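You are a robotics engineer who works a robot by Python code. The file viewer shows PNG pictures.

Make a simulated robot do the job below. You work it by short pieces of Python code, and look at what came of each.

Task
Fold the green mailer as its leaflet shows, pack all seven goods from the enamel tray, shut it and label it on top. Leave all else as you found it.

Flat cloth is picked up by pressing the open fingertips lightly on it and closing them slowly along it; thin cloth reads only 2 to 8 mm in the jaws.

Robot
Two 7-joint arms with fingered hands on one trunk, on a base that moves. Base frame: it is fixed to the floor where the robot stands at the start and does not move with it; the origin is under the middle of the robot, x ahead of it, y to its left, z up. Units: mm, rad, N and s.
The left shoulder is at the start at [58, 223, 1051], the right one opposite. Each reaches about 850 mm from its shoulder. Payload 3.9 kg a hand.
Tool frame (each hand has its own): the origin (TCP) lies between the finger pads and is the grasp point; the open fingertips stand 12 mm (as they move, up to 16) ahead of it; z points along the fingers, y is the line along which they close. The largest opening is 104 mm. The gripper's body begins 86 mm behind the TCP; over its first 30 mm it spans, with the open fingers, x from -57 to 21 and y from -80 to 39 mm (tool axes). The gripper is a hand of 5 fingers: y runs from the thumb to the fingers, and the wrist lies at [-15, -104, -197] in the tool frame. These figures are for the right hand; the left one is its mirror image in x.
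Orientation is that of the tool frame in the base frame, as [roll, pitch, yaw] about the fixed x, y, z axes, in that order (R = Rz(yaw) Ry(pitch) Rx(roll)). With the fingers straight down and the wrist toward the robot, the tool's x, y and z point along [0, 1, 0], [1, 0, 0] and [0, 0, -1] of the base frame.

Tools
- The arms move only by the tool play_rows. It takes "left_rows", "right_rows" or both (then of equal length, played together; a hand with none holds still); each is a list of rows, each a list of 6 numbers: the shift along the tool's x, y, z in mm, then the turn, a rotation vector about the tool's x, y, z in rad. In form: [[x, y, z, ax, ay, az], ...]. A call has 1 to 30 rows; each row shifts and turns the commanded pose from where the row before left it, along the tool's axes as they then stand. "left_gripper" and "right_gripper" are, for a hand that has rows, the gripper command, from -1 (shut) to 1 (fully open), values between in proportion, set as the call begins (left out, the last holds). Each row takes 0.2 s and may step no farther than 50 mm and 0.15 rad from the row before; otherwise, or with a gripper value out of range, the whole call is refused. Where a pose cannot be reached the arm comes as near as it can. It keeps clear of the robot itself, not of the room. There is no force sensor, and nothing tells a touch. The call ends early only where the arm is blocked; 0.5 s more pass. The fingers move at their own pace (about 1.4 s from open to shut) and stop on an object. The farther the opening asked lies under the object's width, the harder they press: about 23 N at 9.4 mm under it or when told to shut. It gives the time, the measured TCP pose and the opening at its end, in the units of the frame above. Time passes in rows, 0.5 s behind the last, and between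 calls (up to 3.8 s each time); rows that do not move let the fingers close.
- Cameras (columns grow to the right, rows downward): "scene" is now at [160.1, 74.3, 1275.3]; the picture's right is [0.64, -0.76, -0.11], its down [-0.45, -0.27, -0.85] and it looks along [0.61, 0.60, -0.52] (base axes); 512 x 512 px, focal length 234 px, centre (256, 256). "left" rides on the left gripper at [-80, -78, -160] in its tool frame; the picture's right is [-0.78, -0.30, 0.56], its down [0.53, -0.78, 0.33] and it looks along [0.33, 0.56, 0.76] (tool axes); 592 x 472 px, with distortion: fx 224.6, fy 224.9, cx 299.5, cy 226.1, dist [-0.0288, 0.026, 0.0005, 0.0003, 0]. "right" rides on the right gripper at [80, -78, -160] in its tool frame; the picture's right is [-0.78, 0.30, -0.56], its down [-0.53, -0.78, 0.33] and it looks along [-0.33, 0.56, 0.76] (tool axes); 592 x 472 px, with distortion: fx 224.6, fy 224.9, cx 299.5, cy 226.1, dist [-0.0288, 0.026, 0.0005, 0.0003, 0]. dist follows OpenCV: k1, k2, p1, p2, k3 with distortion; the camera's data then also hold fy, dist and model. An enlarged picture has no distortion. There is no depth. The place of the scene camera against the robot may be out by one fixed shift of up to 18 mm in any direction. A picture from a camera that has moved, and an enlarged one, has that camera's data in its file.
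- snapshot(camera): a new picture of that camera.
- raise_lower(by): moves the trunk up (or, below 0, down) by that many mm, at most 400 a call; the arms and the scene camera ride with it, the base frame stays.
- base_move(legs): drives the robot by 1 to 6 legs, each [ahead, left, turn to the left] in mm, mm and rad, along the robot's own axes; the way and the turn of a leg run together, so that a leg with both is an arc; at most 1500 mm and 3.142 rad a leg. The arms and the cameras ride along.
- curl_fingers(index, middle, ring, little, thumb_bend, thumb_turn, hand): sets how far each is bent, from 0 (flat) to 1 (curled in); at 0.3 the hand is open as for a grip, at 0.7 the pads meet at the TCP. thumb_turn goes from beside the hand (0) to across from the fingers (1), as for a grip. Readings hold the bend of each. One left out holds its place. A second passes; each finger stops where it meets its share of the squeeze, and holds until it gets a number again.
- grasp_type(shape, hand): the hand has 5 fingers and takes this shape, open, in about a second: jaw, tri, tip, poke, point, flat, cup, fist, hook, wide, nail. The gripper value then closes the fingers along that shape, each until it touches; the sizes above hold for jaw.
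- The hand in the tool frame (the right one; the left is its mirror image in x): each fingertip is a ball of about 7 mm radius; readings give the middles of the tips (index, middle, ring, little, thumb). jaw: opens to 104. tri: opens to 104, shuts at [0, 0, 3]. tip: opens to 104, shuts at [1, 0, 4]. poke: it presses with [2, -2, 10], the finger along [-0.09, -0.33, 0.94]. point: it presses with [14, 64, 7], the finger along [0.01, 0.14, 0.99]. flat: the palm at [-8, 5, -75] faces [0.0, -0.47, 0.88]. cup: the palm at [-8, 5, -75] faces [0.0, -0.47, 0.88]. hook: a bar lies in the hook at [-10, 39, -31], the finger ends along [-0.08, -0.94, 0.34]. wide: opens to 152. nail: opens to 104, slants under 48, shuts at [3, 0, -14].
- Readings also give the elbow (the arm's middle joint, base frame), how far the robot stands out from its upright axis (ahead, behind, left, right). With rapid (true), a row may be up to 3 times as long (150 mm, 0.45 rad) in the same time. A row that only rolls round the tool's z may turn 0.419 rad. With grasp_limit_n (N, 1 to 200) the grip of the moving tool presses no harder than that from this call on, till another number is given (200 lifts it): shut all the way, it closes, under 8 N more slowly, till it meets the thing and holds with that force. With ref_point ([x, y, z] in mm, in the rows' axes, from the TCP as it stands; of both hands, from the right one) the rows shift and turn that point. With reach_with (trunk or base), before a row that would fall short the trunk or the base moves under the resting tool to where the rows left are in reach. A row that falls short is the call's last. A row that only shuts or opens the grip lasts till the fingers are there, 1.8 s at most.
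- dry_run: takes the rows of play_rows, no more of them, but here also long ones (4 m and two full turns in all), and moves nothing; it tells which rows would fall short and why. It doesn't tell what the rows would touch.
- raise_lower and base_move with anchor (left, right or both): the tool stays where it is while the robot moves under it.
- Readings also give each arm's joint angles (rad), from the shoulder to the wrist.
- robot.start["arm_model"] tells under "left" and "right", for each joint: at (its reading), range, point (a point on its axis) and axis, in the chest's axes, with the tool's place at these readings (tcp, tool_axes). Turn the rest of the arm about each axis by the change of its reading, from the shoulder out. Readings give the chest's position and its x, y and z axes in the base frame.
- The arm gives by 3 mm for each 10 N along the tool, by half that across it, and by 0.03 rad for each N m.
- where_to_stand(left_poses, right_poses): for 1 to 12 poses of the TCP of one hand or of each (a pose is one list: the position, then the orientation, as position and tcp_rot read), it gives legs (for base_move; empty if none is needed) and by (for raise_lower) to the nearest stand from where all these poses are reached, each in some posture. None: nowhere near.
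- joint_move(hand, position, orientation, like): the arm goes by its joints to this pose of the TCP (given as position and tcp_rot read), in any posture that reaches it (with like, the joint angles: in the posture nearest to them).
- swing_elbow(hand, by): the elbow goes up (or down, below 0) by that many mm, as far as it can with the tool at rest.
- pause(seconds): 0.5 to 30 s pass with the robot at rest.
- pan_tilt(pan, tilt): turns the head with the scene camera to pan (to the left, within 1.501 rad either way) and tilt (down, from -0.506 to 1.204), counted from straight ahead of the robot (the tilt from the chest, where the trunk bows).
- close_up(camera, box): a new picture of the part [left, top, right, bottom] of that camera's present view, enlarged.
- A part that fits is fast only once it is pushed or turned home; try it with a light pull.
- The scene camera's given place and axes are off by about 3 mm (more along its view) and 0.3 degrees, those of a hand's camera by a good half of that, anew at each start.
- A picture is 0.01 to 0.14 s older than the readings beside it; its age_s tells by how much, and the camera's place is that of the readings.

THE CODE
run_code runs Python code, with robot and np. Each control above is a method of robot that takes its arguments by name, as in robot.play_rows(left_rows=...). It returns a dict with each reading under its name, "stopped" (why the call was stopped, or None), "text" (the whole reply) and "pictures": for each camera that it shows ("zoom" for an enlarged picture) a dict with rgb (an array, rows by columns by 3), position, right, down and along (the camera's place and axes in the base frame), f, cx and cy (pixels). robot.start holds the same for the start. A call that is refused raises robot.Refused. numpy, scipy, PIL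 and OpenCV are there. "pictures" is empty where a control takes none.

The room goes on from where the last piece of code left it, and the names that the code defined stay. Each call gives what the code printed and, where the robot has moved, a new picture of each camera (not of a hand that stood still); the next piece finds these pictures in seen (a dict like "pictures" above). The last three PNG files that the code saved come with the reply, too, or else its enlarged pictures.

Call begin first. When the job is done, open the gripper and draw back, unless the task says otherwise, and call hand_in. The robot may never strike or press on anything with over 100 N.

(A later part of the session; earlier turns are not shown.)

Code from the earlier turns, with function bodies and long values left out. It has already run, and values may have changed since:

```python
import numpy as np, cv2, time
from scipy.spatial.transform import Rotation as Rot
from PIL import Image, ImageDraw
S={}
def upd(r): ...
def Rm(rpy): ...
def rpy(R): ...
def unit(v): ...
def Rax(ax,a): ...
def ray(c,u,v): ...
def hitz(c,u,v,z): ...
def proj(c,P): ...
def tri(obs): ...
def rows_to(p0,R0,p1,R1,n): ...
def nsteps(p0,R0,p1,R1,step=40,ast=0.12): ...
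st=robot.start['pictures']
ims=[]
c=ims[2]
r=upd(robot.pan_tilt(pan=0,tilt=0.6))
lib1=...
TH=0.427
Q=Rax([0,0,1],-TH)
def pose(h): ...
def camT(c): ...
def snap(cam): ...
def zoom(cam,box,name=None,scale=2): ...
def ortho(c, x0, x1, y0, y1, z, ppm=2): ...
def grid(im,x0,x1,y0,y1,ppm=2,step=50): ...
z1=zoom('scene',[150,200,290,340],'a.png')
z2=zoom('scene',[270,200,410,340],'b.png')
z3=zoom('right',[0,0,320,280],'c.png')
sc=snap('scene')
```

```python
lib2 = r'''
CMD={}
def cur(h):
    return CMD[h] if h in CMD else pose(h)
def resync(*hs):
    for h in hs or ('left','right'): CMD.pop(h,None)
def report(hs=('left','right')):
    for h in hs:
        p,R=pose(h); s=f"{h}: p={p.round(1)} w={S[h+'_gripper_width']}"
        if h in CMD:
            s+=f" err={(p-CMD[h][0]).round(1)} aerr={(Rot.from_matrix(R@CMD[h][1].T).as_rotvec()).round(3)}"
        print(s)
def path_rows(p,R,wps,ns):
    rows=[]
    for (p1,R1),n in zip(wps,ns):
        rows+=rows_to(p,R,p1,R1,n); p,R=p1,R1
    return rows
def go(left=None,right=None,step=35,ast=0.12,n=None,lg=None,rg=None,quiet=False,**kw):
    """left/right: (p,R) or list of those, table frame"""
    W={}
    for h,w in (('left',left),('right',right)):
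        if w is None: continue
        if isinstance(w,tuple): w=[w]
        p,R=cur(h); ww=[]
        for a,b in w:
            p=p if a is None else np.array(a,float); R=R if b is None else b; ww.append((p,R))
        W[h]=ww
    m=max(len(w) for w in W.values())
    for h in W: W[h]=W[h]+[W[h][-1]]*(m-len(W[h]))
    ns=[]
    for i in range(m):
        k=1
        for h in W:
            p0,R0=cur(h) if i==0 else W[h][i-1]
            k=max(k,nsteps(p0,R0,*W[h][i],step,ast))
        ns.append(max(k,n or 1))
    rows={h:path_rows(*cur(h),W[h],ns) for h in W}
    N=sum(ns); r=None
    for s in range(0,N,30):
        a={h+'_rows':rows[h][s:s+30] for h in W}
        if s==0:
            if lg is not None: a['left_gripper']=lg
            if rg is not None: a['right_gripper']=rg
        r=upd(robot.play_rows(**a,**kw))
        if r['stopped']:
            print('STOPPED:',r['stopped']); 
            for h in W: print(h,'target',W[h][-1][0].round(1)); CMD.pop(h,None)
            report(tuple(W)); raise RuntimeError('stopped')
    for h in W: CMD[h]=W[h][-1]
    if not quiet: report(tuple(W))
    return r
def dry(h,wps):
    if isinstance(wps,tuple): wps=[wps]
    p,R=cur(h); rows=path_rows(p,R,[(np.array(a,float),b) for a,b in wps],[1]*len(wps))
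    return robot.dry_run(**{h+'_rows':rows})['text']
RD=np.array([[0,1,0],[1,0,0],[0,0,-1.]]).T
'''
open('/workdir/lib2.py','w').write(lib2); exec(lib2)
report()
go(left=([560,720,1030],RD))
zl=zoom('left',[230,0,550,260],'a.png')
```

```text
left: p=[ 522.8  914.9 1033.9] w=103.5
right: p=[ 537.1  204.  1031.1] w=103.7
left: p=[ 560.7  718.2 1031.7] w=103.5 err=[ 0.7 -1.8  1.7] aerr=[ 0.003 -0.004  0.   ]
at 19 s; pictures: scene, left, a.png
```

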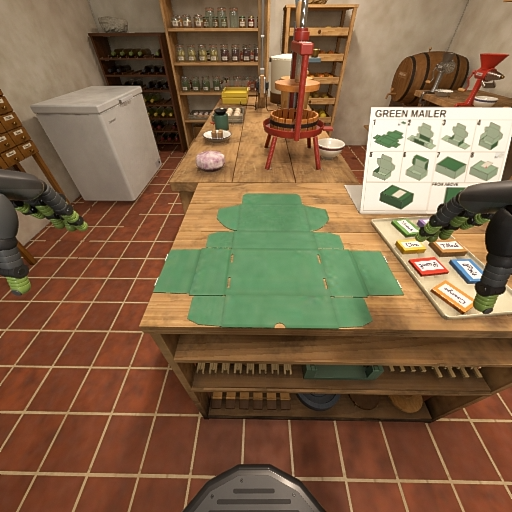

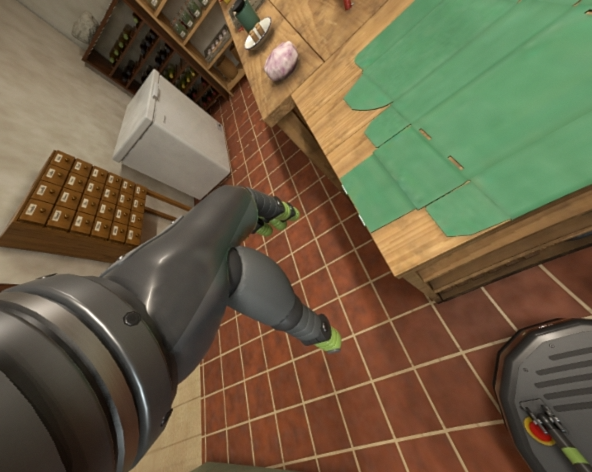

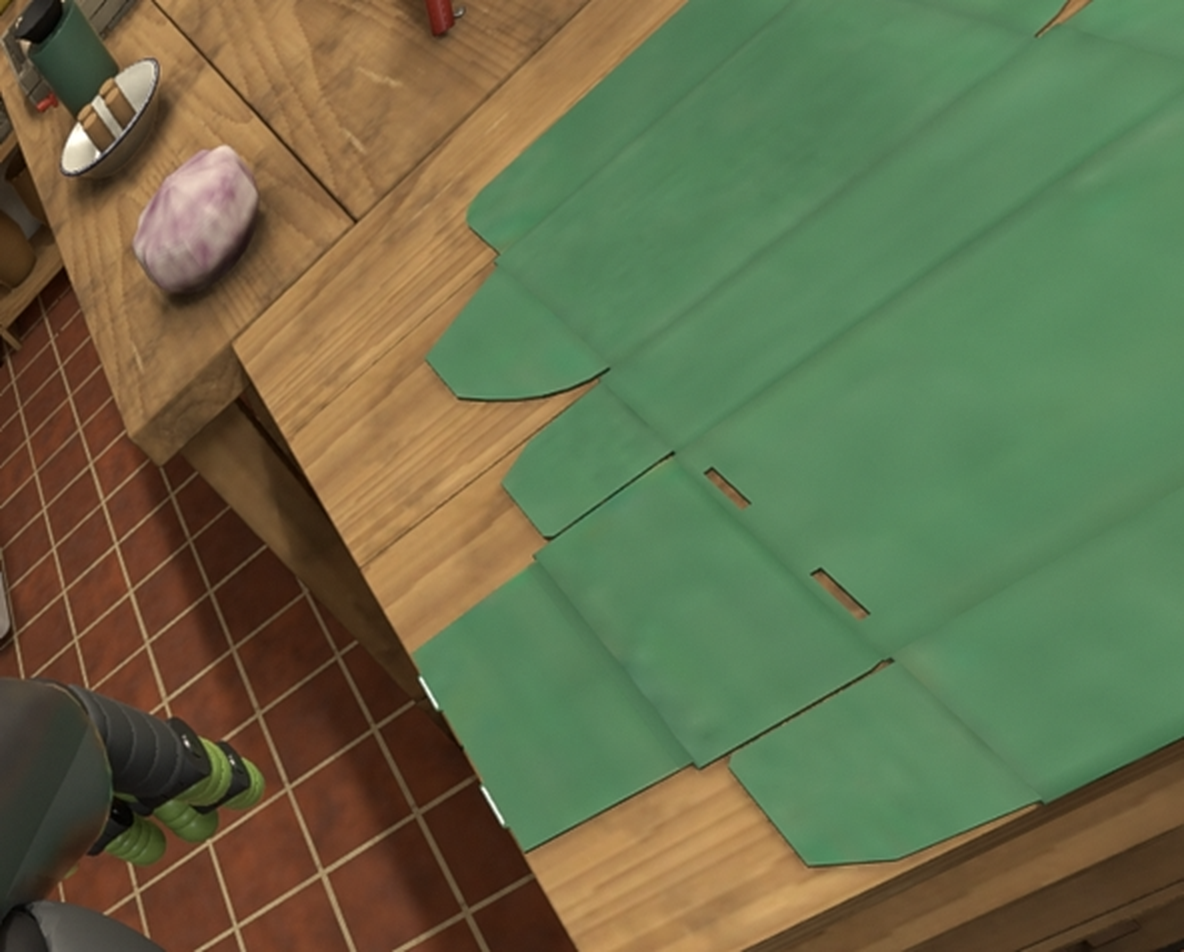

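```python
F={'LF':((727.5,487.5),(439,281),(603.5,424)),'LN':((840,593),(297,359),(581,601)),
 'cF':((674,454),(488,244),(602,352)),'cN':((892,660),(208,395),(555,697)),'lid':((609,369),(598,203),(640,222)),
 'wing':((427,359),(609,53),(506,63))}
h=lambda uv:((uv[0]+.5)/2-.5,(uv[1]+.5)/2-.5)
P={}
for k,(a,b,c) in F.items():
    p,e=tri([(zl,*h(a)),(z3,*h(b))]); P[k]=p
    o,d=ray(z1,*h(c)); res=(p-o)-d*((p-o)@d)
    print(k,p,e,res)
p,e=tri([(zl,*h((1036,36))),(z3,*h((909,460)))]); P['lidR']=p; print(p,e)
o,d=ray(z2,*h((300,227))); print((p-o)-d*((p-o)@d))
```

```text
LF [761.381 513.725 824.204] [0.21708185133805447, 0.2170818513380134] [-3.877 -5.448 -4.775]
LN [681.179 514.955 823.707] [0.8885964799932042, 0.8885964799933946] [-3.782 -5.294 -3.942]
cF [800.367 517.735 822.93 ] [0.8060568487241005, 0.8060568487242817] [-4.027 -5.111 -5.283]
cN [644.353 519.697 822.71 ] [0.38492524091550484, 0.3849252409155977] [-3.592 -5.415 -3.541]
lid [877.657 508.73  823.28 ] [0.8070884405462451, 0.8070884405461279] [-4.196 -4.747 -6.088]
wing [988.632 573.521 826.109] [1.1622352947477792, 1.1622352947475525] [-3.566 -6.929 -7.667]
[878.441 291.681 819.971] [0.8759067383909018, 0.8759067383909315]
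[-5.677 -3.332 -6.086]
at 19 s; pictures: none, as the robot has not moved
```

```python
A=np.zeros((3,3)); b=np.zeros(3)
obs=[(z1,F[k][2],P[k]) for k in F if k!='wing']+[(z2,(300,227),P['lidR'])]
for uvs,uvr in [((362,430),(834,571)),((409,608),(764,668)),((448,706),(733,727)),((354,357),(868,539))]:
    obs.append((z2,uvs,hitz(z3,*h(uvr),822.5)))
for c,uv,p in obs:
    o,d=ray(c,*h(uv)); M=np.eye(3)-np.outer(d,d); A+=M; b+=M@(p-o)
sh=np.linalg.solve(A,b); print(sh)
for c,uv,p in obs:
    o,d=ray(c,*h(uv)); M=np.eye(3)-np.outer(d,d); print(M@(p-o-sh))
zz=zoom('scene',[150,180,410,340]); 
zz2=dict(zz); zz2['position']=zz['position']+sh
zs=[]
for bx in ([150,235,260,345],[230,235,340,345],[305,235,415,345],[190,175,290,275],[260,175,360,275]):
    c=zoom('scene',bx); c['position']=c['position']+sh; zs.append(c)
box=(540,1130,100,700)
acc=np.zeros((1180,1200,3)); W=np.zeros((1180,1200,1))
for c in zs+[zz2]:
    im=ortho(c,*box,823).astype(float); m=ortho(dict(c,rgb=np.full(c['rgb'].shape,255,np.uint8)),*box,823)[...,:1]>254
    w=m*(0.001 if c is zz2 else 1); acc+=im*w; W+=w
top0=(acc/np.maximum(W,1e-9)).astype(np.uint8)
grid(top0,*box).save('a.png')
```

```text
[-0.989 -4.797 -8.522]
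[ 0.472 -0.16   0.458]
[0.588 0.121 0.507]
[0.239 0.151 0.29 ]
[0.694 0.104 0.531]
[-0.044  0.382 -0.005]
[-0.53   0.258 -0.782]
[0.202 0.279 0.099]
[-0.166  0.14  -0.19 ]
[-0.555 -0.343 -0.275]
[-0.901 -0.931 -0.633]
at 19 s; pictures: a.png
```

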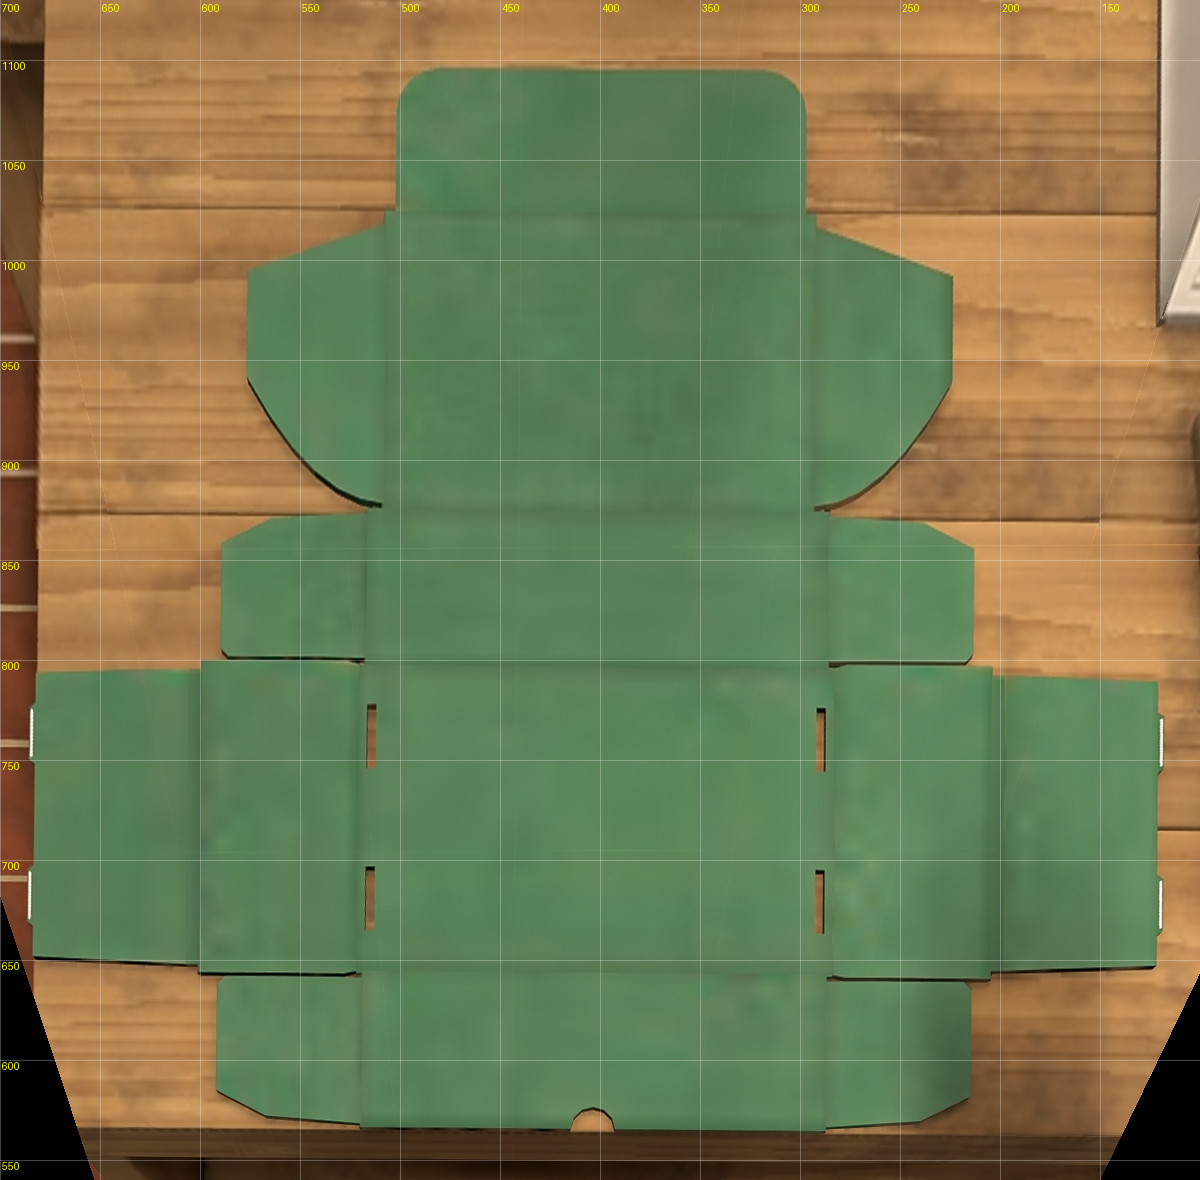

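```python
SH=sh.copy()
def camT(c):
    c=dict(c)
    for k in ('position','right','down','along'): c[k]=Q@np.array(c[k],float)
    return c
def snap(cam='scene'):
    c=camT(robot.snapshot(camera=cam)['pictures'][cam])
    if cam=='scene': c['position']=c['position']+SH
    return c
def zoom(cam,box,name=None,scale=2):
    r=robot.close_up(camera=cam,box=[int(b) for b in box]); c=camT(r['pictures']['zoom'])
    if cam=='scene': c['position']=c['position']+SH
    if name:
        im=Image.fromarray(c['rgb']); im=im.resize((int(im.width*scale),int(im.height*scale)),Image.LANCZOS); im.save(name)
    return c
def zoomat(cam,P,half=60,name=None,scale=2):
    c=snap(cam); u,v=proj(c,P)[0]; H,W=c['rgb'].shape[:2]
    hw=half*W/H
    u=np.clip(u,hw,W-hw); v=np.clip(v,half,H-half)
    return zoom(cam,[u-hw,v-half,u+hw,v+half],name,scale)
Rr=Rax([0,0,1],np.pi/2)@RD
print(dry('right',([650,400,1000],Rr)))
go(right=([650,400,1000],Rr))
ims=[];SHP={}
for s in ['jaw','poke','point','flat','nail','hook']:
    r=upd(robot.grasp_type(shape=s,hand='right'))
    print(s,r['right_bend'],r['right_fingertips']); SHP[s]=(r['right_bend'],r['right_fingertips'])
    ims.append(zoomat('scene',[650,380,1050],75))
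Image.fromarray(np.vstack([np.hstack([c['rgb'] for c in ims[:3]]),np.hstack([c['rgb'] for c in ims[3:]])])).save('a.png')
```

```text
right hand would fall short: row 1 (row 1: joint 7 at its end (1 is at the shoulder); short by 80.0 mm and 0.541 rad; another posture of the arm reaches the last pose; with reach_with the robot looks for a place from which the rows are in reach)
right fingertips at the last pose, as now bent (base frame): [[395.0, 684.0, 999.0], [410.0, 692.0, 998.0], [426.0, 699.0, 1002.0], [440.0, 704.0, 1021.0], [449.0, 580.0, 1000.0]]
right: p=[ 611.3  332.3 1011.9] w=104.0 err=[-38.7 -67.7  11.9] aerr=[ 0.    -0.002 -0.548]
jaw [0.3, 0.3, 0.3, 0.3, 0.3, 0.97] [[6.0, 58.0, 3.1], [-11.0, 58.9, 4.5], [-28.1, 58.9, 0.2], [-43.3, 56.6, -18.4], [0.2, -59.4, 1.9]]
poke [0.69, 0.89, 0.92, 0.92, 1.0, 0.95] [[2.2, 3.8, 3.5], [-10.3, -3.5, -40.7], [-25.4, -7.6, -50.3], [-39.6, -8.8, -54.9], [10.0, 0.3, -38.5]]
point [0.25, 0.97, 0.96, 0.96, 0.96, 0.6] [[13.8, 66.7, -2.4], [-9.0, -7.8, -51.5], [-25.4, -10.7, -56.3], [-38.4, -11.1, -60.9], [17.9, 32.5, -25.4]]
flat [0.02, 0.02, 0.05, 0.11, 0.34, 0.15] [[11.6, 94.5, -21.3], [-11.0, 103.1, -16.2], [-32.3, 92.1, -18.2], [-54.2, 69.2, -30.1], [42.1, 55.9, -48.5]]
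nail [0.29, 0.9, 0.93, 0.93, 0.32, 0.9] [[0.5, 59.6, 1.9], [-8.8, -3.7, -41.8], [-24.7, -7.1, -52.2], [-37.8, -9.2, -56.9], [8.3, -53.1, 4.0]]
hook [0.59, 0.51, 0.55, 0.62, 0.34, 0.17] [[7.7, 32.7, -15.6], [-10.1, 38.5, -10.0], [-28.3, 35.1, -13.5], [-47.1, 25.3, -28.9], [48.6, 48.4, -41.4]]
at 30 s; pictures: scene, right, a.png
```

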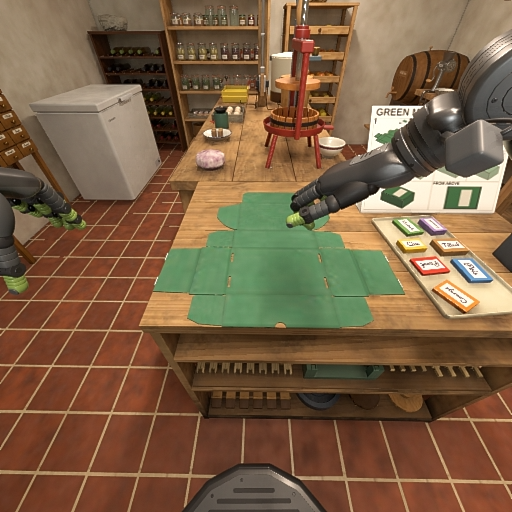

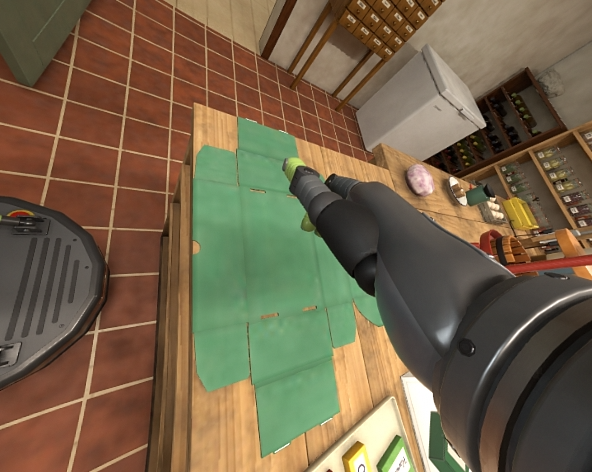

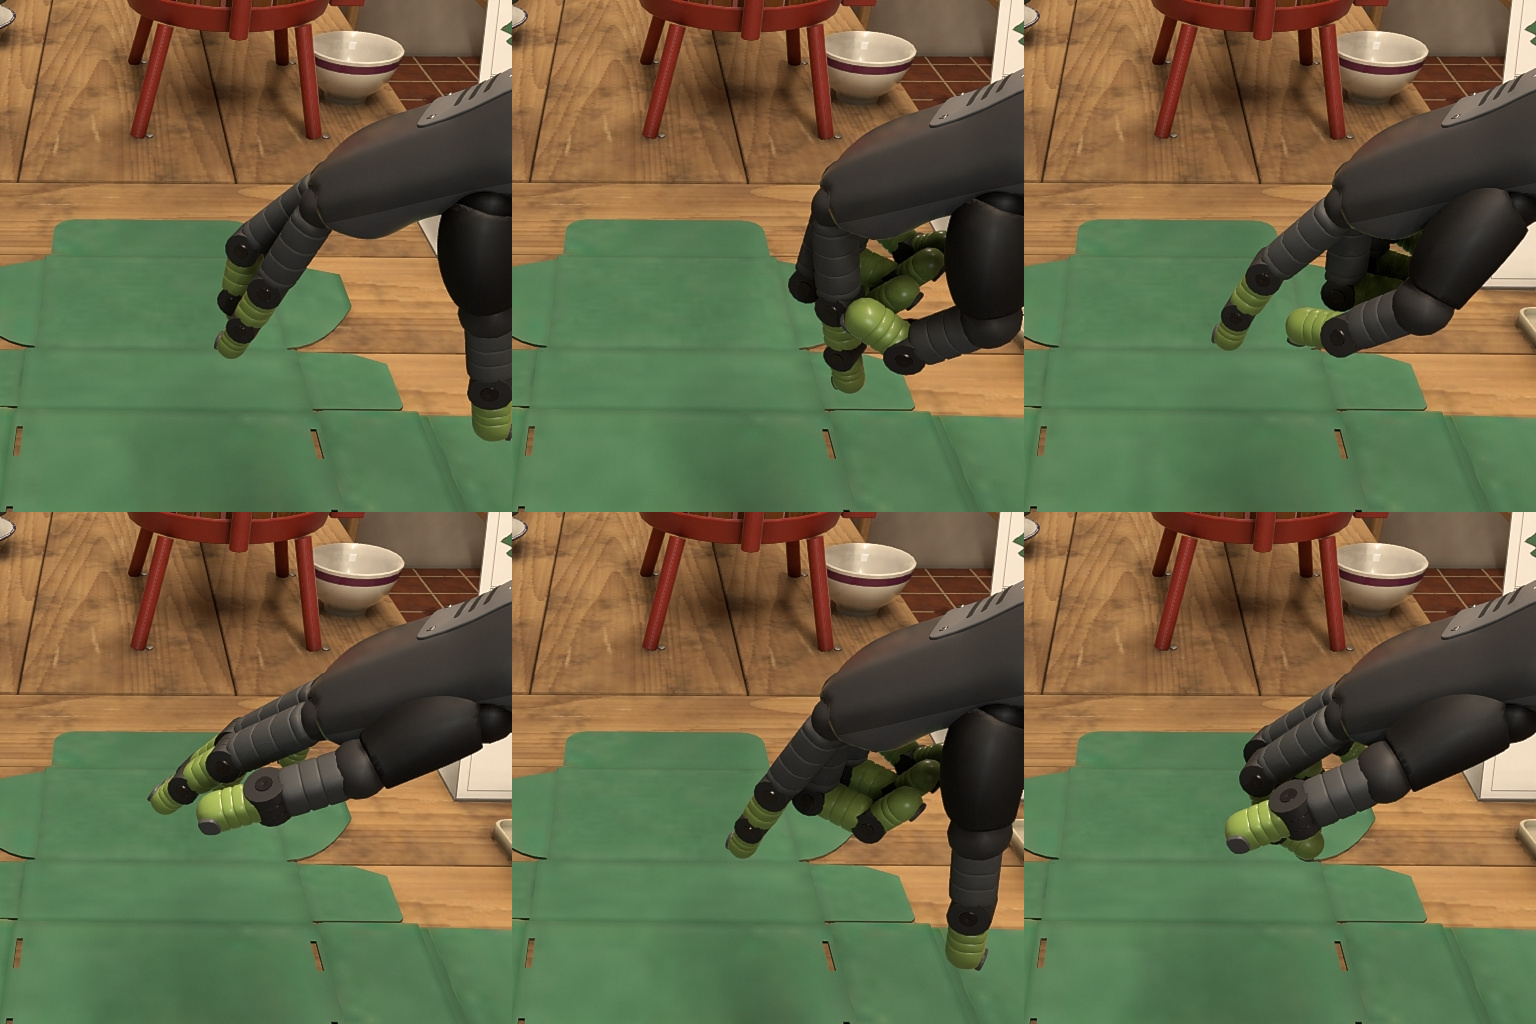

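```python
lib3 = r'''
from scipy.optimize import least_squares
AM=robot.start['arm_model']
def chestT():
    return Q@np.array(S['chest position']), Q@np.array(S['chest axes']).T
def fk(h,q,chest=None,full=False):
    m=AM[h]; R=np.eye(3); t=np.zeros(3); pts=[]
    for i in range(7):
        a=np.array(m['axis'][i]); p=np.array(m['point'][i]); pts.append(R@p+t)
        Ri=Rax(a,q[i]-m['at'][i]); t=R@(p-Ri@p)+t; R=R@Ri
    cp,cR=chest or chestT()
    P=cp+cR@(R@np.array(m['tcp'])+t); RR=cR@R@np.array(m['tool_axes']).T
    if full: return P,RR,[cp+cR@x for x in pts]
    return P,RR
def ik(h,p,R,q0=None,chest=None,w=0.3):
    rg=np.array(AM[h]['range']); chest=chest or chestT()
    q0=np.clip(np.array(S[h+'_joint angles'] if q0 is None else q0,float),rg[:,0]+.031,rg[:,1]-.031)
    def f(q):
        P,RR=fk(h,q,chest)
        return np.r_[P-p,200*Rot.from_matrix(RR@R.T).as_rotvec(),w*(q-q0)]
    s=least_squares(f,q0,bounds=(rg[:,0]+.03,rg[:,1]-.03),max_nfev=60)
    return s.x,np.linalg.norm(s.fun[:6])
def iks(h,p,R,n=12,seed=0):
    rg=np.array(AM[h]['range']); rs=np.random.RandomState(seed); out=[]
    for i in range(n):
        q,e=ik(h,np.array(p,float),R,None if i==0 else rs.uniform(rg[:,0]*.8,rg[:,1]*.8))
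        if e<1.5: out.append((float(np.min(np.minimum(q-rg[:,0],rg[:,1]-q))),q,fk(h,q,full=True)[2][3]))
    return out
def jmove(h,p,R,like=None):
    a=dict(hand=h,position=list(map(float,Q.T@np.array(p,float))),orientation=list(map(float,rpy(Q.T@R))))
    if like is not None: a['like']=list(map(float,like))
    r=upd(robot.joint_move(**a)); CMD[h]=(np.array(p,float),R); report((h,)); print(r['stopped'],S[h+'_joint angles'])
    return r
'''
open('/workdir/lib3.py','w').write(lib3); exec(lib3)
resync('right')
for hh in ('left','right'):
    P_,R_,pts=fk(hh,S[hh+'_joint angles'],full=True); print(hh,S[hh+'_joint angles'],P_,pose(hh)[0],np.abs(R_-pose(hh)[1]).max())
    print((np.array(pts)-P_)@R_)
    print([R_.T@(chestT()[1]@np.array(a)) for a in AM[hh]['axis'][-1:]])
FT=[]
for b in [0,0.15,0.3,0.45,0.6,0.7,0.85,1.0]:
    r=upd(robot.curl_fingers(index=b,middle=b,ring=b,little=b,thumb_bend=0,thumb_turn=0,hand='right'))
    print(b,r['right_bend'],r['right_fingertips']); FT.append((b,r['right_bend'],r['right_fingertips']))
r=upd(robot.curl_fingers(index=0,middle=0,ring=0,little=0,hand='right'))
for tt in (0.5,1):
  for b in [0,0.3,0.6,1.0]:
    r=upd(robot.curl_fingers(thumb_bend=b,thumb_turn=tt,hand='right'))
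    print(tt,b,r['right_bend'][4:],r['right_fingertips'][4])
```

```text
left [1.635, 1.093, -0.702, 2.258, 1.426, -1.904, 0.991] [ 559.468  716.337 1032.174] [ 562.113  720.387 1031.8  ] 0.0032101686360965507
[[-111.2   -346.344  -18.699]
 [ -41.698 -346.722  -18.462]
 [  45.797 -302.16   -13.539]
 [ 244.068 -185.182  -15.966]
 [ 177.61  -148.934  -79.466]
 [  15.018 -104.402 -197.284]
 [  14.966  -71.355 -153.369]]
[array([-0.002, -0.6  , -0.8  ])]
right [1.656, 0.798, -0.918, 1.944, -1.489, 1.503, -3.007] [ 610.753  329.498 1010.728] [ 612.56   331.915 1010.9  ] 0.0032404143210648297
[[ 322.348 -233.23   -38.816]
 [ 285.95  -292.442  -38.785]
 [ 190.831 -316.47   -33.016]
 [ -35.81  -356.838  -30.743]
 [ -42.627 -275.133  -86.05 ]
 [ -15.095 -104.387 -197.31 ]
 [ -15.106  -71.336 -153.308]]
[array([-0.51 ,  0.316,  0.8  ])]
0 [0.21, 0.17, 0.19, 0.32, 0.1, 0.01] [[10.1, 73.3, -13.7], [-10.9, 82.1, -7.0], [-30.6, 75.7, -13.0], [-51.0, 54.6, -26.6], [108.3, -43.1, -88.0]]
0.15 [0.23, 0.15, 0.15, 0.29, 0.08, 0.0] [[7.6, 70.9, -4.7], [-11.6, 83.5, -3.1], [-30.3, 79.9, -9.0], [-49.7, 59.4, -21.9], [108.3, -43.1, -88.0]]
0.3 [0.31, 0.29, 0.3, 0.32, 0.0, 0.05] [[6.5, 57.1, 2.5], [-10.9, 59.7, 4.3], [-26.8, 59.7, -0.2], [-46.3, 54.3, -16.6], [107.1, -46.1, -89.9]]
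0.45 [0.39, 0.45, 0.45, 0.45, 0.0, 0.05] [[6.6, 47.2, 3.9], [-10.5, 40.5, 4.0], [-28.5, 39.6, 0.0], [-47.8, 40.8, -12.1], [107.1, -46.1, -89.9]]
0.6 [0.6, 0.6, 0.6, 0.59, 0.0, 0.05] [[5.9, 20.6, 4.2], [-11.0, 20.1, 4.4], [-27.8, 19.5, -0.2], [-49.0, 23.6, -12.0], [107.1, -46.1, -89.9]]
0.7 [0.7, 0.7, 0.7, 0.7, 0.0, 0.05] [[6.3, 7.1, 4.4], [-11.2, 6.5, 4.0], [-27.7, 8.7, 0.2], [-48.6, 9.5, -12.1], [107.1, -46.1, -89.9]]
0.85 [0.77, 0.8, 0.8, 0.79, 0.0, 0.05] [[5.0, -8.2, -7.0], [-10.2, -11.9, -14.8], [-24.1, -13.9, -18.3], [-41.3, -10.9, -25.3], [107.1, -46.1, -89.9]]
1.0 [0.85, 0.92, 0.92, 0.91, 0.0, 0.05] [[3.4, -18.0, -25.3], [-9.2, -19.4, -42.4], [-23.1, -22.7, -45.6], [-38.8, -21.6, -47.2], [107.1, -46.1, -89.9]]
0.5 0 [0.13, 0.39] [83.6, -65.7, -37.7]
0.5 0.3 [0.31, 0.5] [71.7, -55.9, -21.6]
0.5 0.6 [0.32, 0.41] [67.8, -38.2, -14.8]
0.5 1.0 [0.95, 0.26] [36.9, 32.0, -28.9]
1 0 [0.15, 0.4] [75.0, -65.0, -28.0]
1 0.3 [0.32, 0.88] [17.4, -61.2, 0.4]
1 0.6 [0.32, 1.0] [-3.3, -37.2, 6.2]
1 1.0 [0.76, 0.89] [3.4, 13.9, -1.7]
at 52 s; pictures: scene, right
```

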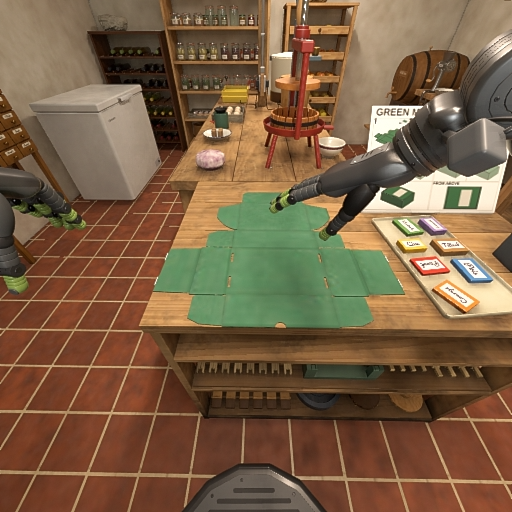

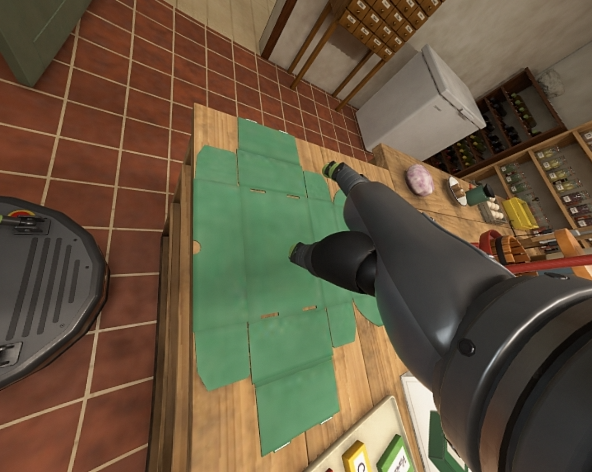

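```python
def planeview(c,o,ex,ey,u0,u1,v0,v1,ppm=2,step=20):
    us=np.arange(u0,u1,1/ppm); vs=np.arange(v0,v1,1/ppm)
    U,V=np.meshgrid(us,vs)
    P=o+U.reshape(-1,1)*ex+V.reshape(-1,1)*ey
    uv=proj(c,P).reshape(U.shape+(2,)).astype(np.float32)
    im=Image.fromarray(cv2.remap(c['rgb'],uv[...,0],uv[...,1],cv2.INTER_CUBIC)); d=ImageDraw.Draw(im,'RGBA')
    for u in range(int(np.ceil(u0/step)*step),int(u1),step):
        d.line([((u-u0)*ppm,0),((u-u0)*ppm,im.height)],fill=(255,255,255,70)); d.text(((u-u0)*ppm+2,2),str(u),fill=(255,255,0,255))
    for v in range(int(np.ceil(v0/step)*step),int(v1),step):
        d.line([(0,(v-v0)*ppm),(im.width,(v-v0)*ppm)],fill=(255,255,255,70)); d.text((2,(v-v0)*ppm),str(v),fill=(255,255,0,255))
    return im
p,R=pose('right')
out=[np.array(planeview(c,p+6*R[:,0],R[:,1],R[:,2],-80,120,-150,30,2.5)) for c in ims]
Image.fromarray(np.vstack([np.hstack(out[:3]),np.hstack(out[3:])])).save('a.png')
Rr=Rax([0,0,1],np.pi/2)@RD
for x in iks('right',[620,330,1050],Rr): print(x)
```

```text
(0.030000000000001137, array([-0.445,  2.536,  0.778,  1.614, -0.27 ,  1.102,  2.055]), array([ 386.164,   53.881, 1267.55 ]))
(0.5182433518753959, array([ 2.163,  0.777, -1.547,  1.614, -0.85 ,  1.36 ,  2.484]), array([ 440.659,   13.959, 1150.952]))
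(0.2273042895634385, array([ 1.642,  0.59 , -0.742,  1.614,  1.857, -1.78 , -0.429]), array([ 494.819,   58.912, 1036.287]))
(0.17460112736364453, array([ 1.603,  0.551, -0.668,  1.614,  1.812, -1.833, -0.415]), array([ 499.946,   68.912, 1025.552]))
(0.03000000000002756, array([ 1.518,  0.437, -0.487,  1.614,  1.691, -1.977, -0.387]), array([ 512.106,   99.875, 1000.216]))
(0.03000000000000025, array([ 1.518,  0.437, -0.487,  1.614,  1.691, -1.977, -0.387]), array([ 512.106,   99.875, 1000.217]))
at 52 s; pictures: a.png
```

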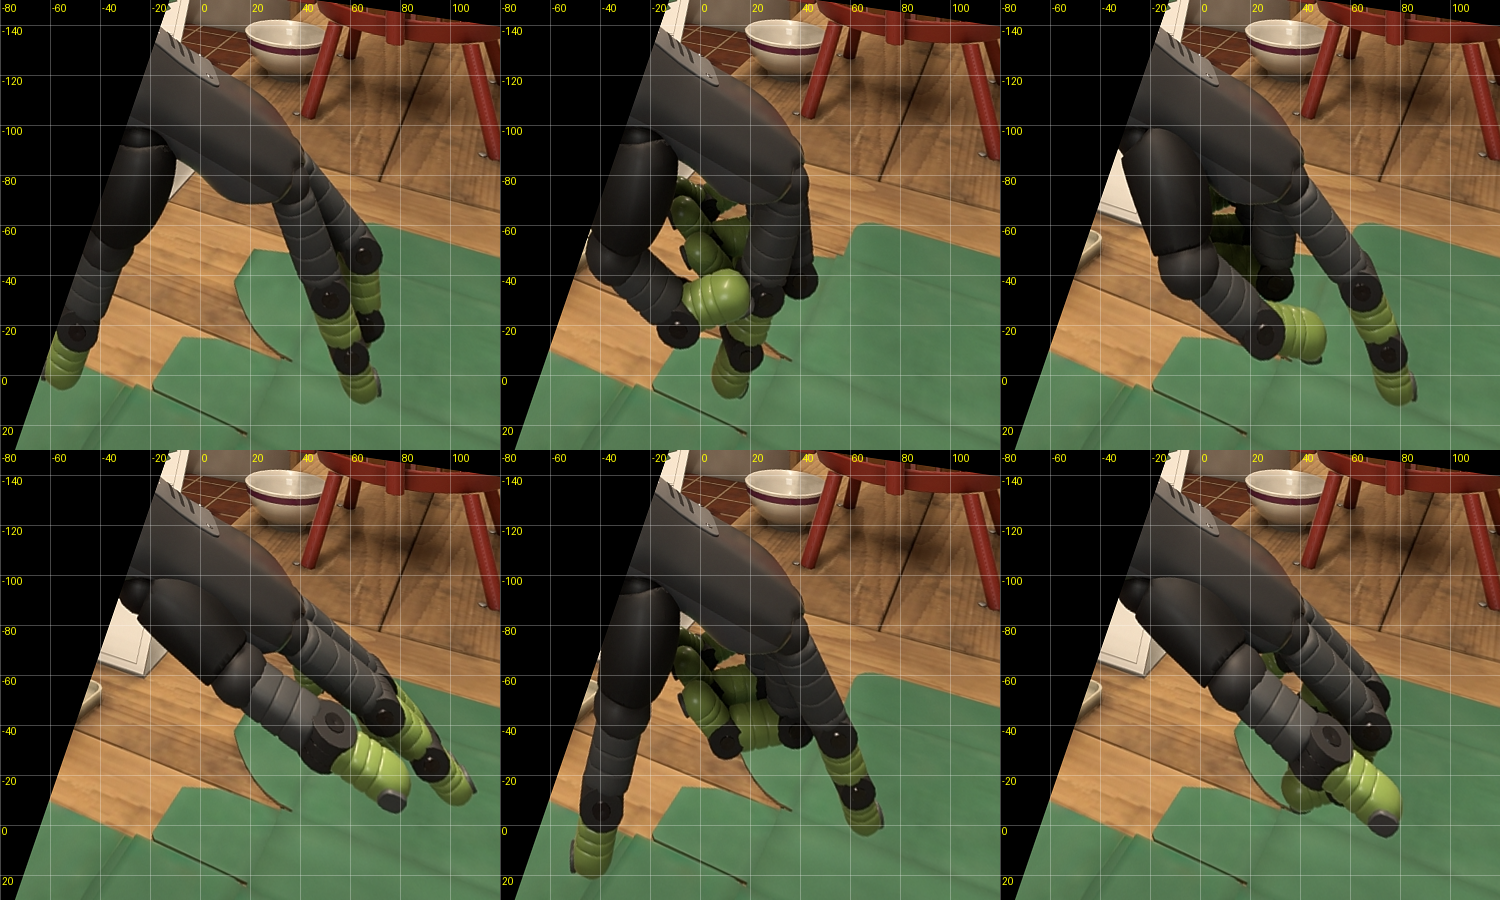

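```python
upd(robot.grasp_type(shape='jaw',hand='right'))
r=upd(robot.raise_lower(by=150)); resync(); report(); print(chestT(), S['trunk travel left (down, up)'])
Rz=lambda deg: Rax([0,0,1],np.radians(deg))
sol=iks('right',[580,150,1150],Rz(45)@RD,n=16)
for x in sol: print(x)
```

```text
left: p=[ 561.5  719.1 1179.4] w=103.5
right: p=[ 573.2  330.7 1223. ] w=95.1
(array([ 130.997,  453.794, 1210.3  ]), array([[ 1.   , -0.004,  0.018],
       [ 0.004,  1.   ,  0.   ],
       [-0.018, -0.   ,  1.   ]])) [-326.0, 65.0]
(0.030000000000012683, array([-0.167,  2.536, -0.068,  1.872, -0.028,  0.664,  2.072]), array([ 240.663,   40.37 , 1469.629]))
(0.03000000000000025, array([ 1.891,  1.301, -1.479,  1.872, -1.265,  1.275,  2.972]), array([ 273.474,  -81.749, 1242.556]))
(0.03000000000000097, array([ 2.387, -0.371,  2.071,  1.872,  1.467,  1.558,  1.065]), array([ 394.991,  331.471, 1426.271]))
(0.32181981751603006, array([ 1.066,  1.051, -0.385,  1.873,  1.59 , -1.685, -0.103]), array([ 328.074,  -51.493, 1140.74 ]))
(0.030000000000000027, array([ 2.388, -0.371,  2.072,  1.872, -1.675, -1.557, -2.076]), array([ 394.746,  331.478, 1426.52 ]))
(0.03000000000000158, array([ 0.964,  0.786, -0.079,  1.873,  1.388, -1.977, -0.127]), array([ 372.21,   -1.3 , 1089.24]))
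(0.030000000004698713, array([ 2.738, -0.058,  2.536,  1.872,  1.09 ,  1.078,  1.213]), array([ 319.903,  236.105, 1502.053]))
(0.3791487407040577, array([ 1.113,  1.099, -0.47 ,  1.873,  1.628, -1.628, -0.105]), array([ 319.732,  -58.735, 1153.117]))
(0.433233174603709, array([ 1.17 ,  1.143, -0.563,  1.873,  1.664, -1.574, -0.109]), array([ 312.04 ,  -64.715, 1165.41 ]))
(0.030000000000000027, array([ 2.388, -0.371,  2.072,  1.872, -1.675, -1.557, -2.076]), array([ 394.743,  331.479, 1426.523]))
at 56 s; pictures: scene, right, left
```

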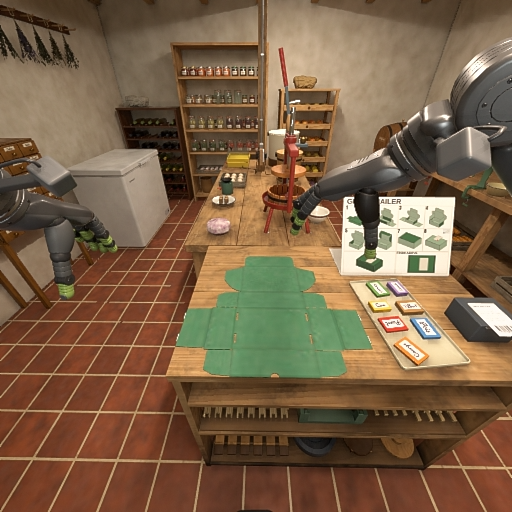

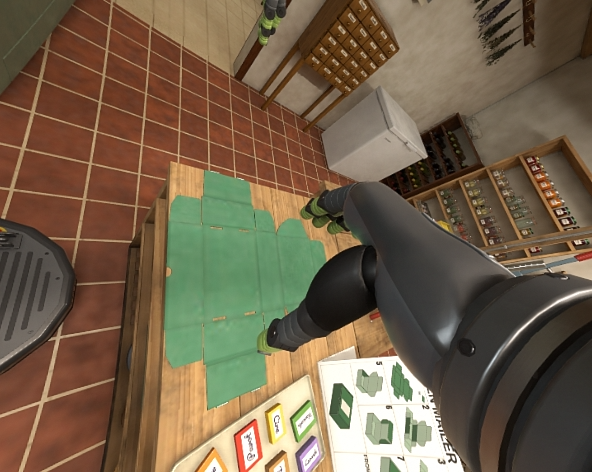

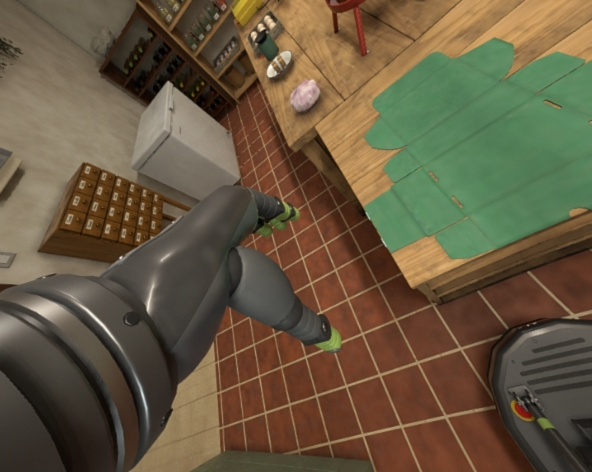

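```python
r=jmove('right',[560,150,1180],Rz(45)@RD,like=[1.17,1.143,-0.563,1.873,1.664,-1.574,-0.109])
r=upd(robot.base_move(legs=[[95,-45,0]])); print(r['stopped'],Q@np.r_[S['robot x, y, heading'][:2],0],S['robot x, y, heading'][2]); resync(); report()
r=upd(robot.pan_tilt(pan=0,tilt=0.85))
```

```text
right: p=[ 560.6  150.1 1180.3] w=95.1 err=[0.6 0.1 0.3] aerr=[-0.    -0.004 -0.001]
None [1.236, 1.162, -0.534, 1.895, 1.721, -1.641, -0.066]
None [253.178 413.253   0.   ] 0.43
left: p=[ 658.6  671.3 1181.7] w=103.5
right: p=[ 656.3  103.2 1180.5] w=95.1
at 68 s; pictures: scene, right, left
```

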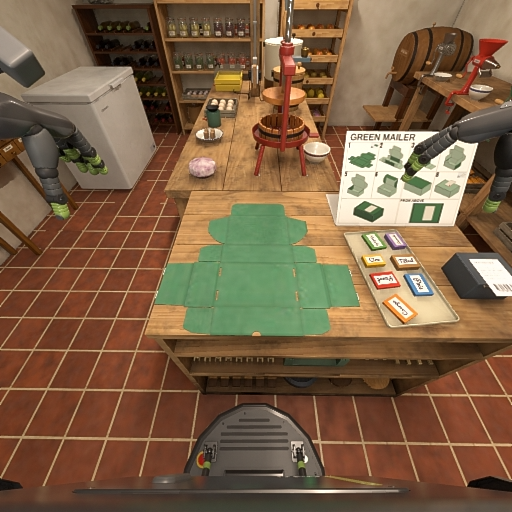

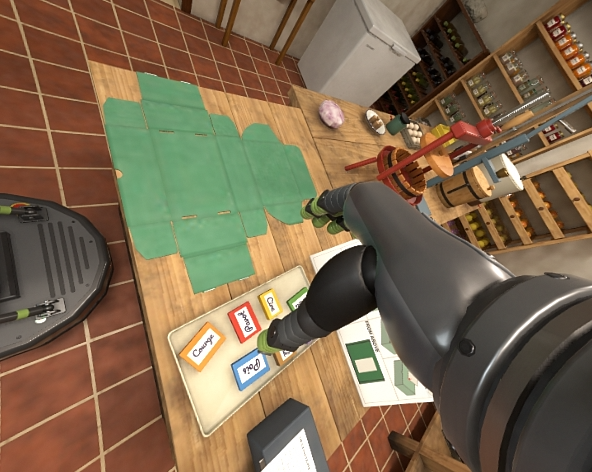

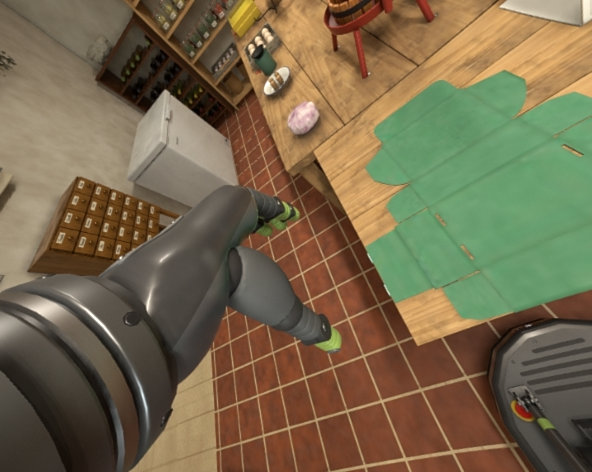

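```python
lib4 = r'''
Rz=lambda deg: Rax([0,0,1],np.radians(deg))
Rx=lambda deg: Rax([1,0,0],np.radians(deg))
Ry=lambda deg: Rax([0,1,0],np.radians(deg))
def go(left=None,right=None,step=35,ast=0.12,n=None,lg=None,rg=None,quiet=False,tol=9,**kw):
    W={}
    for h,w in (('left',left),('right',right)):
        if w is None: continue
        if isinstance(w,tuple): w=[w]
        p,R=cur(h); ww=[]
        for a,b in w:
            p=p if a is None else np.array(a,float); R=R if b is None else b; ww.append((p,R))
        W[h]=ww
    m=max(len(w) for w in W.values())
    for h in W: W[h]=W[h]+[W[h][-1]]*(m-len(W[h]))
    ns=[]
    for i in range(m):
        k=1
        for h in W:
            p0,R0=cur(h) if i==0 else W[h][i-1]
            k=max(k,nsteps(p0,R0,*W[h][i],step,ast))
        ns.append(max(k,n or 1))
    rows={h:path_rows(*cur(h),W[h],ns) for h in W}
    N=sum(ns); r=None
    for s in range(0,N,30):
        a={h+'_rows':rows[h][s:s+30] for h in W}
        if s==0:
            if lg is not None: a['left_gripper']=lg
            if rg is not None: a['right_gripper']=rg
        r=upd(robot.play_rows(**a,**kw))
        extra=[l for l in r['text'].split('\n') if 'short' in l or 'block' in l]
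        if r['stopped'] or extra:
            print('STOPPED:',r['stopped'],extra)
            for h in W: print(h,'target',W[h][-1][0].round(1)); CMD.pop(h,None)
            report(tuple(W)); raise RuntimeError('stopped')
    for h in W: CMD[h]=W[h][-1]
    if not quiet: report(tuple(W))
    for h in W:
        if np.linalg.norm(pose(h)[0]-CMD[h][0])>tol:
            print(r['text']); raise RuntimeError('large error '+h)
    return r
def tipl(h,i=0): return np.array(S[h+'_fingertips'][i],float)
def tip(h,i=0):
    p,R=pose(h); return p+R@tipl(h,i)
def at(h,P,R,i=0,loc=None):
    return (np.array(P,float)-R@(tipl(h,i) if loc is None else np.array(loc,float)),R)
def shape(h,s,wait=1.0):
    upd(robot.grasp_type(shape=s,hand=h))
    if wait: upd(robot.pause(seconds=wait))
def curl(h,wait=1.0,**k):
    upd(robot.curl_fingers(hand=h,**k))
    if wait: upd(robot.pause(seconds=wait))
def chk(h,wps,q=None,verbose=True):
    if isinstance(wps,tuple): wps=[wps]
    rg=np.array(AM[h]['range']); q=np.array(S[h+'_joint angles']) if q is None else q
    for p,R in wps:
        q,e=ik(h,np.array(p,float),R,q)
        if verbose: print(h,np.round(p),'err %.1f'%e,q.round(2),'margin %.2f'%np.min(np.minimum(q-rg[:,0],rg[:,1]-q)),'elbow',fk(h,q,full=True)[2][3].round())
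    return q
# ---- blank model
BOX=dict(x=721.2,y=402.7,z=823.,yaw=-0.35,F=0,B=0,FL=0,FR=0,BL=0,BR=0,L=0,R=0,L2=0,R2=0,L3=0,R3=0,lid=0,tuck=0,WL=0,WR=0)
def frames(b):
    # each panel: origin, e (along crease), d (away from crease), n (inner face normal)
    R0=Rz(b['yaw']); o=np.array([b['x'],b['y'],b['z']]); X,Y,Z=R0.T
    def ch(o,e,d,n,a):
        a=np.radians(a); return (o,e,d*np.cos(a)+n*np.sin(a),n*np.cos(a)-d*np.sin(a))
    Fm={'base':(o,Y,X,Z)}
    Fm['F']=ch(o-77.2*X,Y,-X,Z,b['F']); Fm['B']=ch(o+77.2*X,Y,X,Z,b['B'])
    for s,k in ((1,'L'),(-1,'R')):
        for w in 'FB':
            p,e,d,n=Fm[w]; Fm[w+k]=ch(p+s*116.2*e,d,s*e,n,b[w+k])
        Fm[k]=ch(o+s*119.2*Y,X,s*Y,Z,b[k])
        p,e,d,n=Fm[k]; Fm[k+'2']=ch(p+78.5*d,e,d,n,b[k+'2'])
        p,e,d,n=Fm[k+'2']; Fm[k+'3']=ch(p+6.5*d,e,d,n,b[k+'3'])
    p,e,d,n=Fm['B']; Fm['lid']=ch(p+76.5*d,e,d,n,b['lid'])
    p,e,d,n=Fm['lid']; Fm['tuck']=ch(p+148.5*d,e,d,n,b['tuck'])
    for s,k in ((1,'L'),(-1,'R')): Fm['W'+k]=ch(p+s*107.5*e,d,s*e,n,b['W'+k])
    return Fm
rect=lambda w,h:[(-w,0),(w,0),(w,h),(-w,h)]
ear=[(2.5,0),(75,0),(72,46),(59,71.5),(6,71.5),(2.5,68)]
wing=[(2,0),(141,0),(119,68.5),(65,68.5),(30,44),(11,22)]
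POLY={'base':[(-119.2,-77.2),(119.2,-77.2),(119.2,77.2),(-119.2,77.2)],'F':rect(116.2,78.5),'B':rect(116.2,76.5),'FL':ear,'FR':ear,'BL':ear,'BR':ear,
 'L':rect(78,78.5),'R':rect(78,78.5),'L2':rect(74,6.5),'R2':rect(74,6.5),'L3':[(-74,0),(74,0),(71.5,76),(-71.5,76)],'R3':[(-74,0),(74,0),(71.5,76),(-71.5,76)],
 'lid':rect(107.5,148.5),'tuck':[(-102,0),(102,0),(102,56),(97,67),(86,72),(-86,72),(-97,67),(-102,56)],'WL':wing,'WR':wing}
def pp(k,u,v,w=0,b=None,**over):
    o,e,d,n=frames(dict(b or BOX,**over))[k]; return o+u*e+v*d+w*n
def overlay(c,name=None,b=None,scale=2,hands=True,box=True,pts=()):
    im=Image.fromarray(c['rgb']); im=im.resize((int(im.width*scale),int(im.height*scale)),Image.LANCZOS); d=ImageDraw.Draw(im,'RGBA')
    pj=lambda P:[tuple(x) for x in (proj(c,P)+.5)*scale-.5]
    Fm=frames(b or BOX)
    if box:
        for k,poly in POLY.items():
            o,e,dd,n=Fm[k]; P=[o+u*e+v*dd for u,v in poly+poly[:1]]
            PP=np.vstack([np.linspace(P[i],P[i+1],6) for i in range(len(poly))])
            if ((PP-c['position'])@c['along']).min()>20: d.line(pj(PP),fill=(255,0,255,170),width=1)
        o,e,dd,n=Fm['base']
        for s in (1,-1):
            for t in (1,-1):
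                d.line(pj([o+s*u*e+t*v*dd for u,v in [(109.8,25),(114.2,25),(114.2,57),(109.8,57),(109.8,25)]]),fill=(255,0,255,170),width=1)
    if hands:
        for h in ('left','right'):
            for i in range(5):
                t=tip(h,i); z=(t-c['position'])@c['along']
                if z>20:
                    (u,v),=pj([t]); r=7*c['f']/z*scale; d.ellipse([u-r,v-r,u+r,v+r],outline=(0,255,255,200))
    for t in pts:
        (u,v),=pj([t]); d.ellipse([u-3,v-3,u+3,v+3],outline=(255,0,0,255))
    if name: im.save(name)
    return im
def look(P=None,half=85,name='a.png',cam='scene',scale=2,**k):
    if P is None: P=[BOX['x']+20,BOX['y'],BOX['z']+40]
    c=zoomat(cam,P,half); overlay(c,name,scale=scale,**k); return c
'''
open('/workdir/lib4.py','w').write(lib4); exec(lib4)
shape('left','poke',0); shape('right','poke',1.5)
print(S['left_fingertips'],S['right_fingertips'])
wl=at('left',[720,490,865],Rz(-50)@RD); wr=at('right',[720,315,865],Rz(50)@RD)
chk('left',wl); chk('right',wr)
```

```text
[[-3.9, -10.0, -0.6], [9.2, -2.8, -46.9], [24.7, -7.8, -55.2], [37.3, -7.5, -62.1], [-15.0, 9.9, -40.2]] [[1.8, 0.8, 3.1], [-8.8, -3.7, -47.4], [-24.6, -6.9, -55.8], [-36.6, -8.6, -61.6], [6.4, -2.9, -40.7]]
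left [729. 485. 864.] err 0.0 [ 0.89  0.63 -1.09  1.74  0.99 -1.03  0.08] margin 0.78 elbow [ 482.  809. 1042.]
right [721. 313. 868.] err 0.0 [ 0.83  0.66 -1.    1.79  0.98 -1.08  0.05] margin 0.72 elbow [ 468.   -4. 1031.]
at 75 s; pictures: scene, right, left
```

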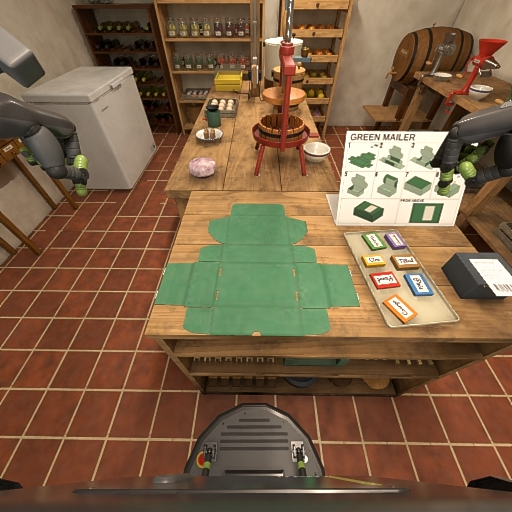

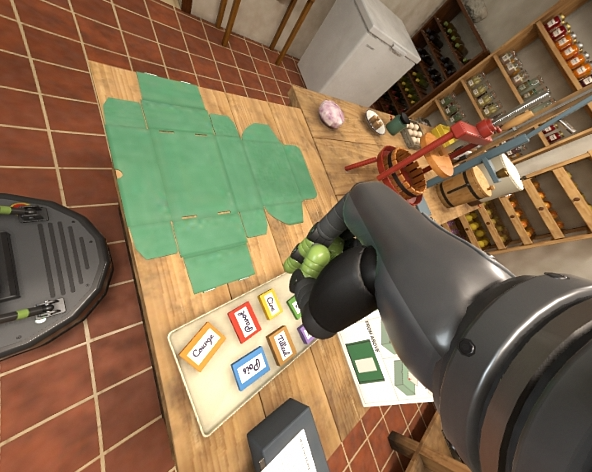

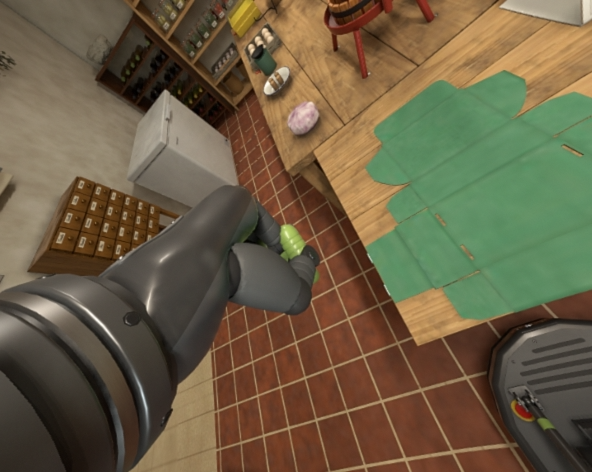

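```python
shape('left','jaw',0); shape('right','jaw',1.0)
shape('left','point',0); shape('right','point',1.5)
print(S['left_fingertips'],S['right_fingertips'])
wl=at('left',[720,470,865],Rz(-50)@RD); wr=at('right',[720,335,865],Rz(50)@RD)
up=np.array([0,0,100])
go(left=[(wl[0]+up,wl[1]),wl],right=[(wr[0]+up,wr[1]),wr])
print(tip('left'),tip('right'))
c=look(half=60)
cl=look([720,400,840],half=130,cam='left',name='b.png')
cr=look([720,400,840],half=130,cam='right',name='c.png')
```

```text
[[-12.9, 61.8, -0.4], [9.0, -7.6, -56.7], [24.7, -10.0, -63.0], [37.3, -10.2, -67.3], [-17.6, 30.8, -26.8]] [[13.6, 58.7, 3.5], [-10.1, -7.5, -56.6], [-25.8, -9.8, -63.4], [-37.2, -9.8, -66.8], [18.2, 29.8, -25.5]]
left: p=[689.5 526.1 864.7] w=96.1 err=[-0.7  0.5  0.1] aerr=[-0.004 -0.001 -0.003]
right: p=[692.  283.4 867.1] w=0.0 err=[-0.7  2.1 -1.4] aerr=[-0.004 -0.004 -0.005]
[719.152 470.368 865.348] [719.605 336.906 863.484]
at 86 s; pictures: scene, right, left, a.png, b.png, c.png
```

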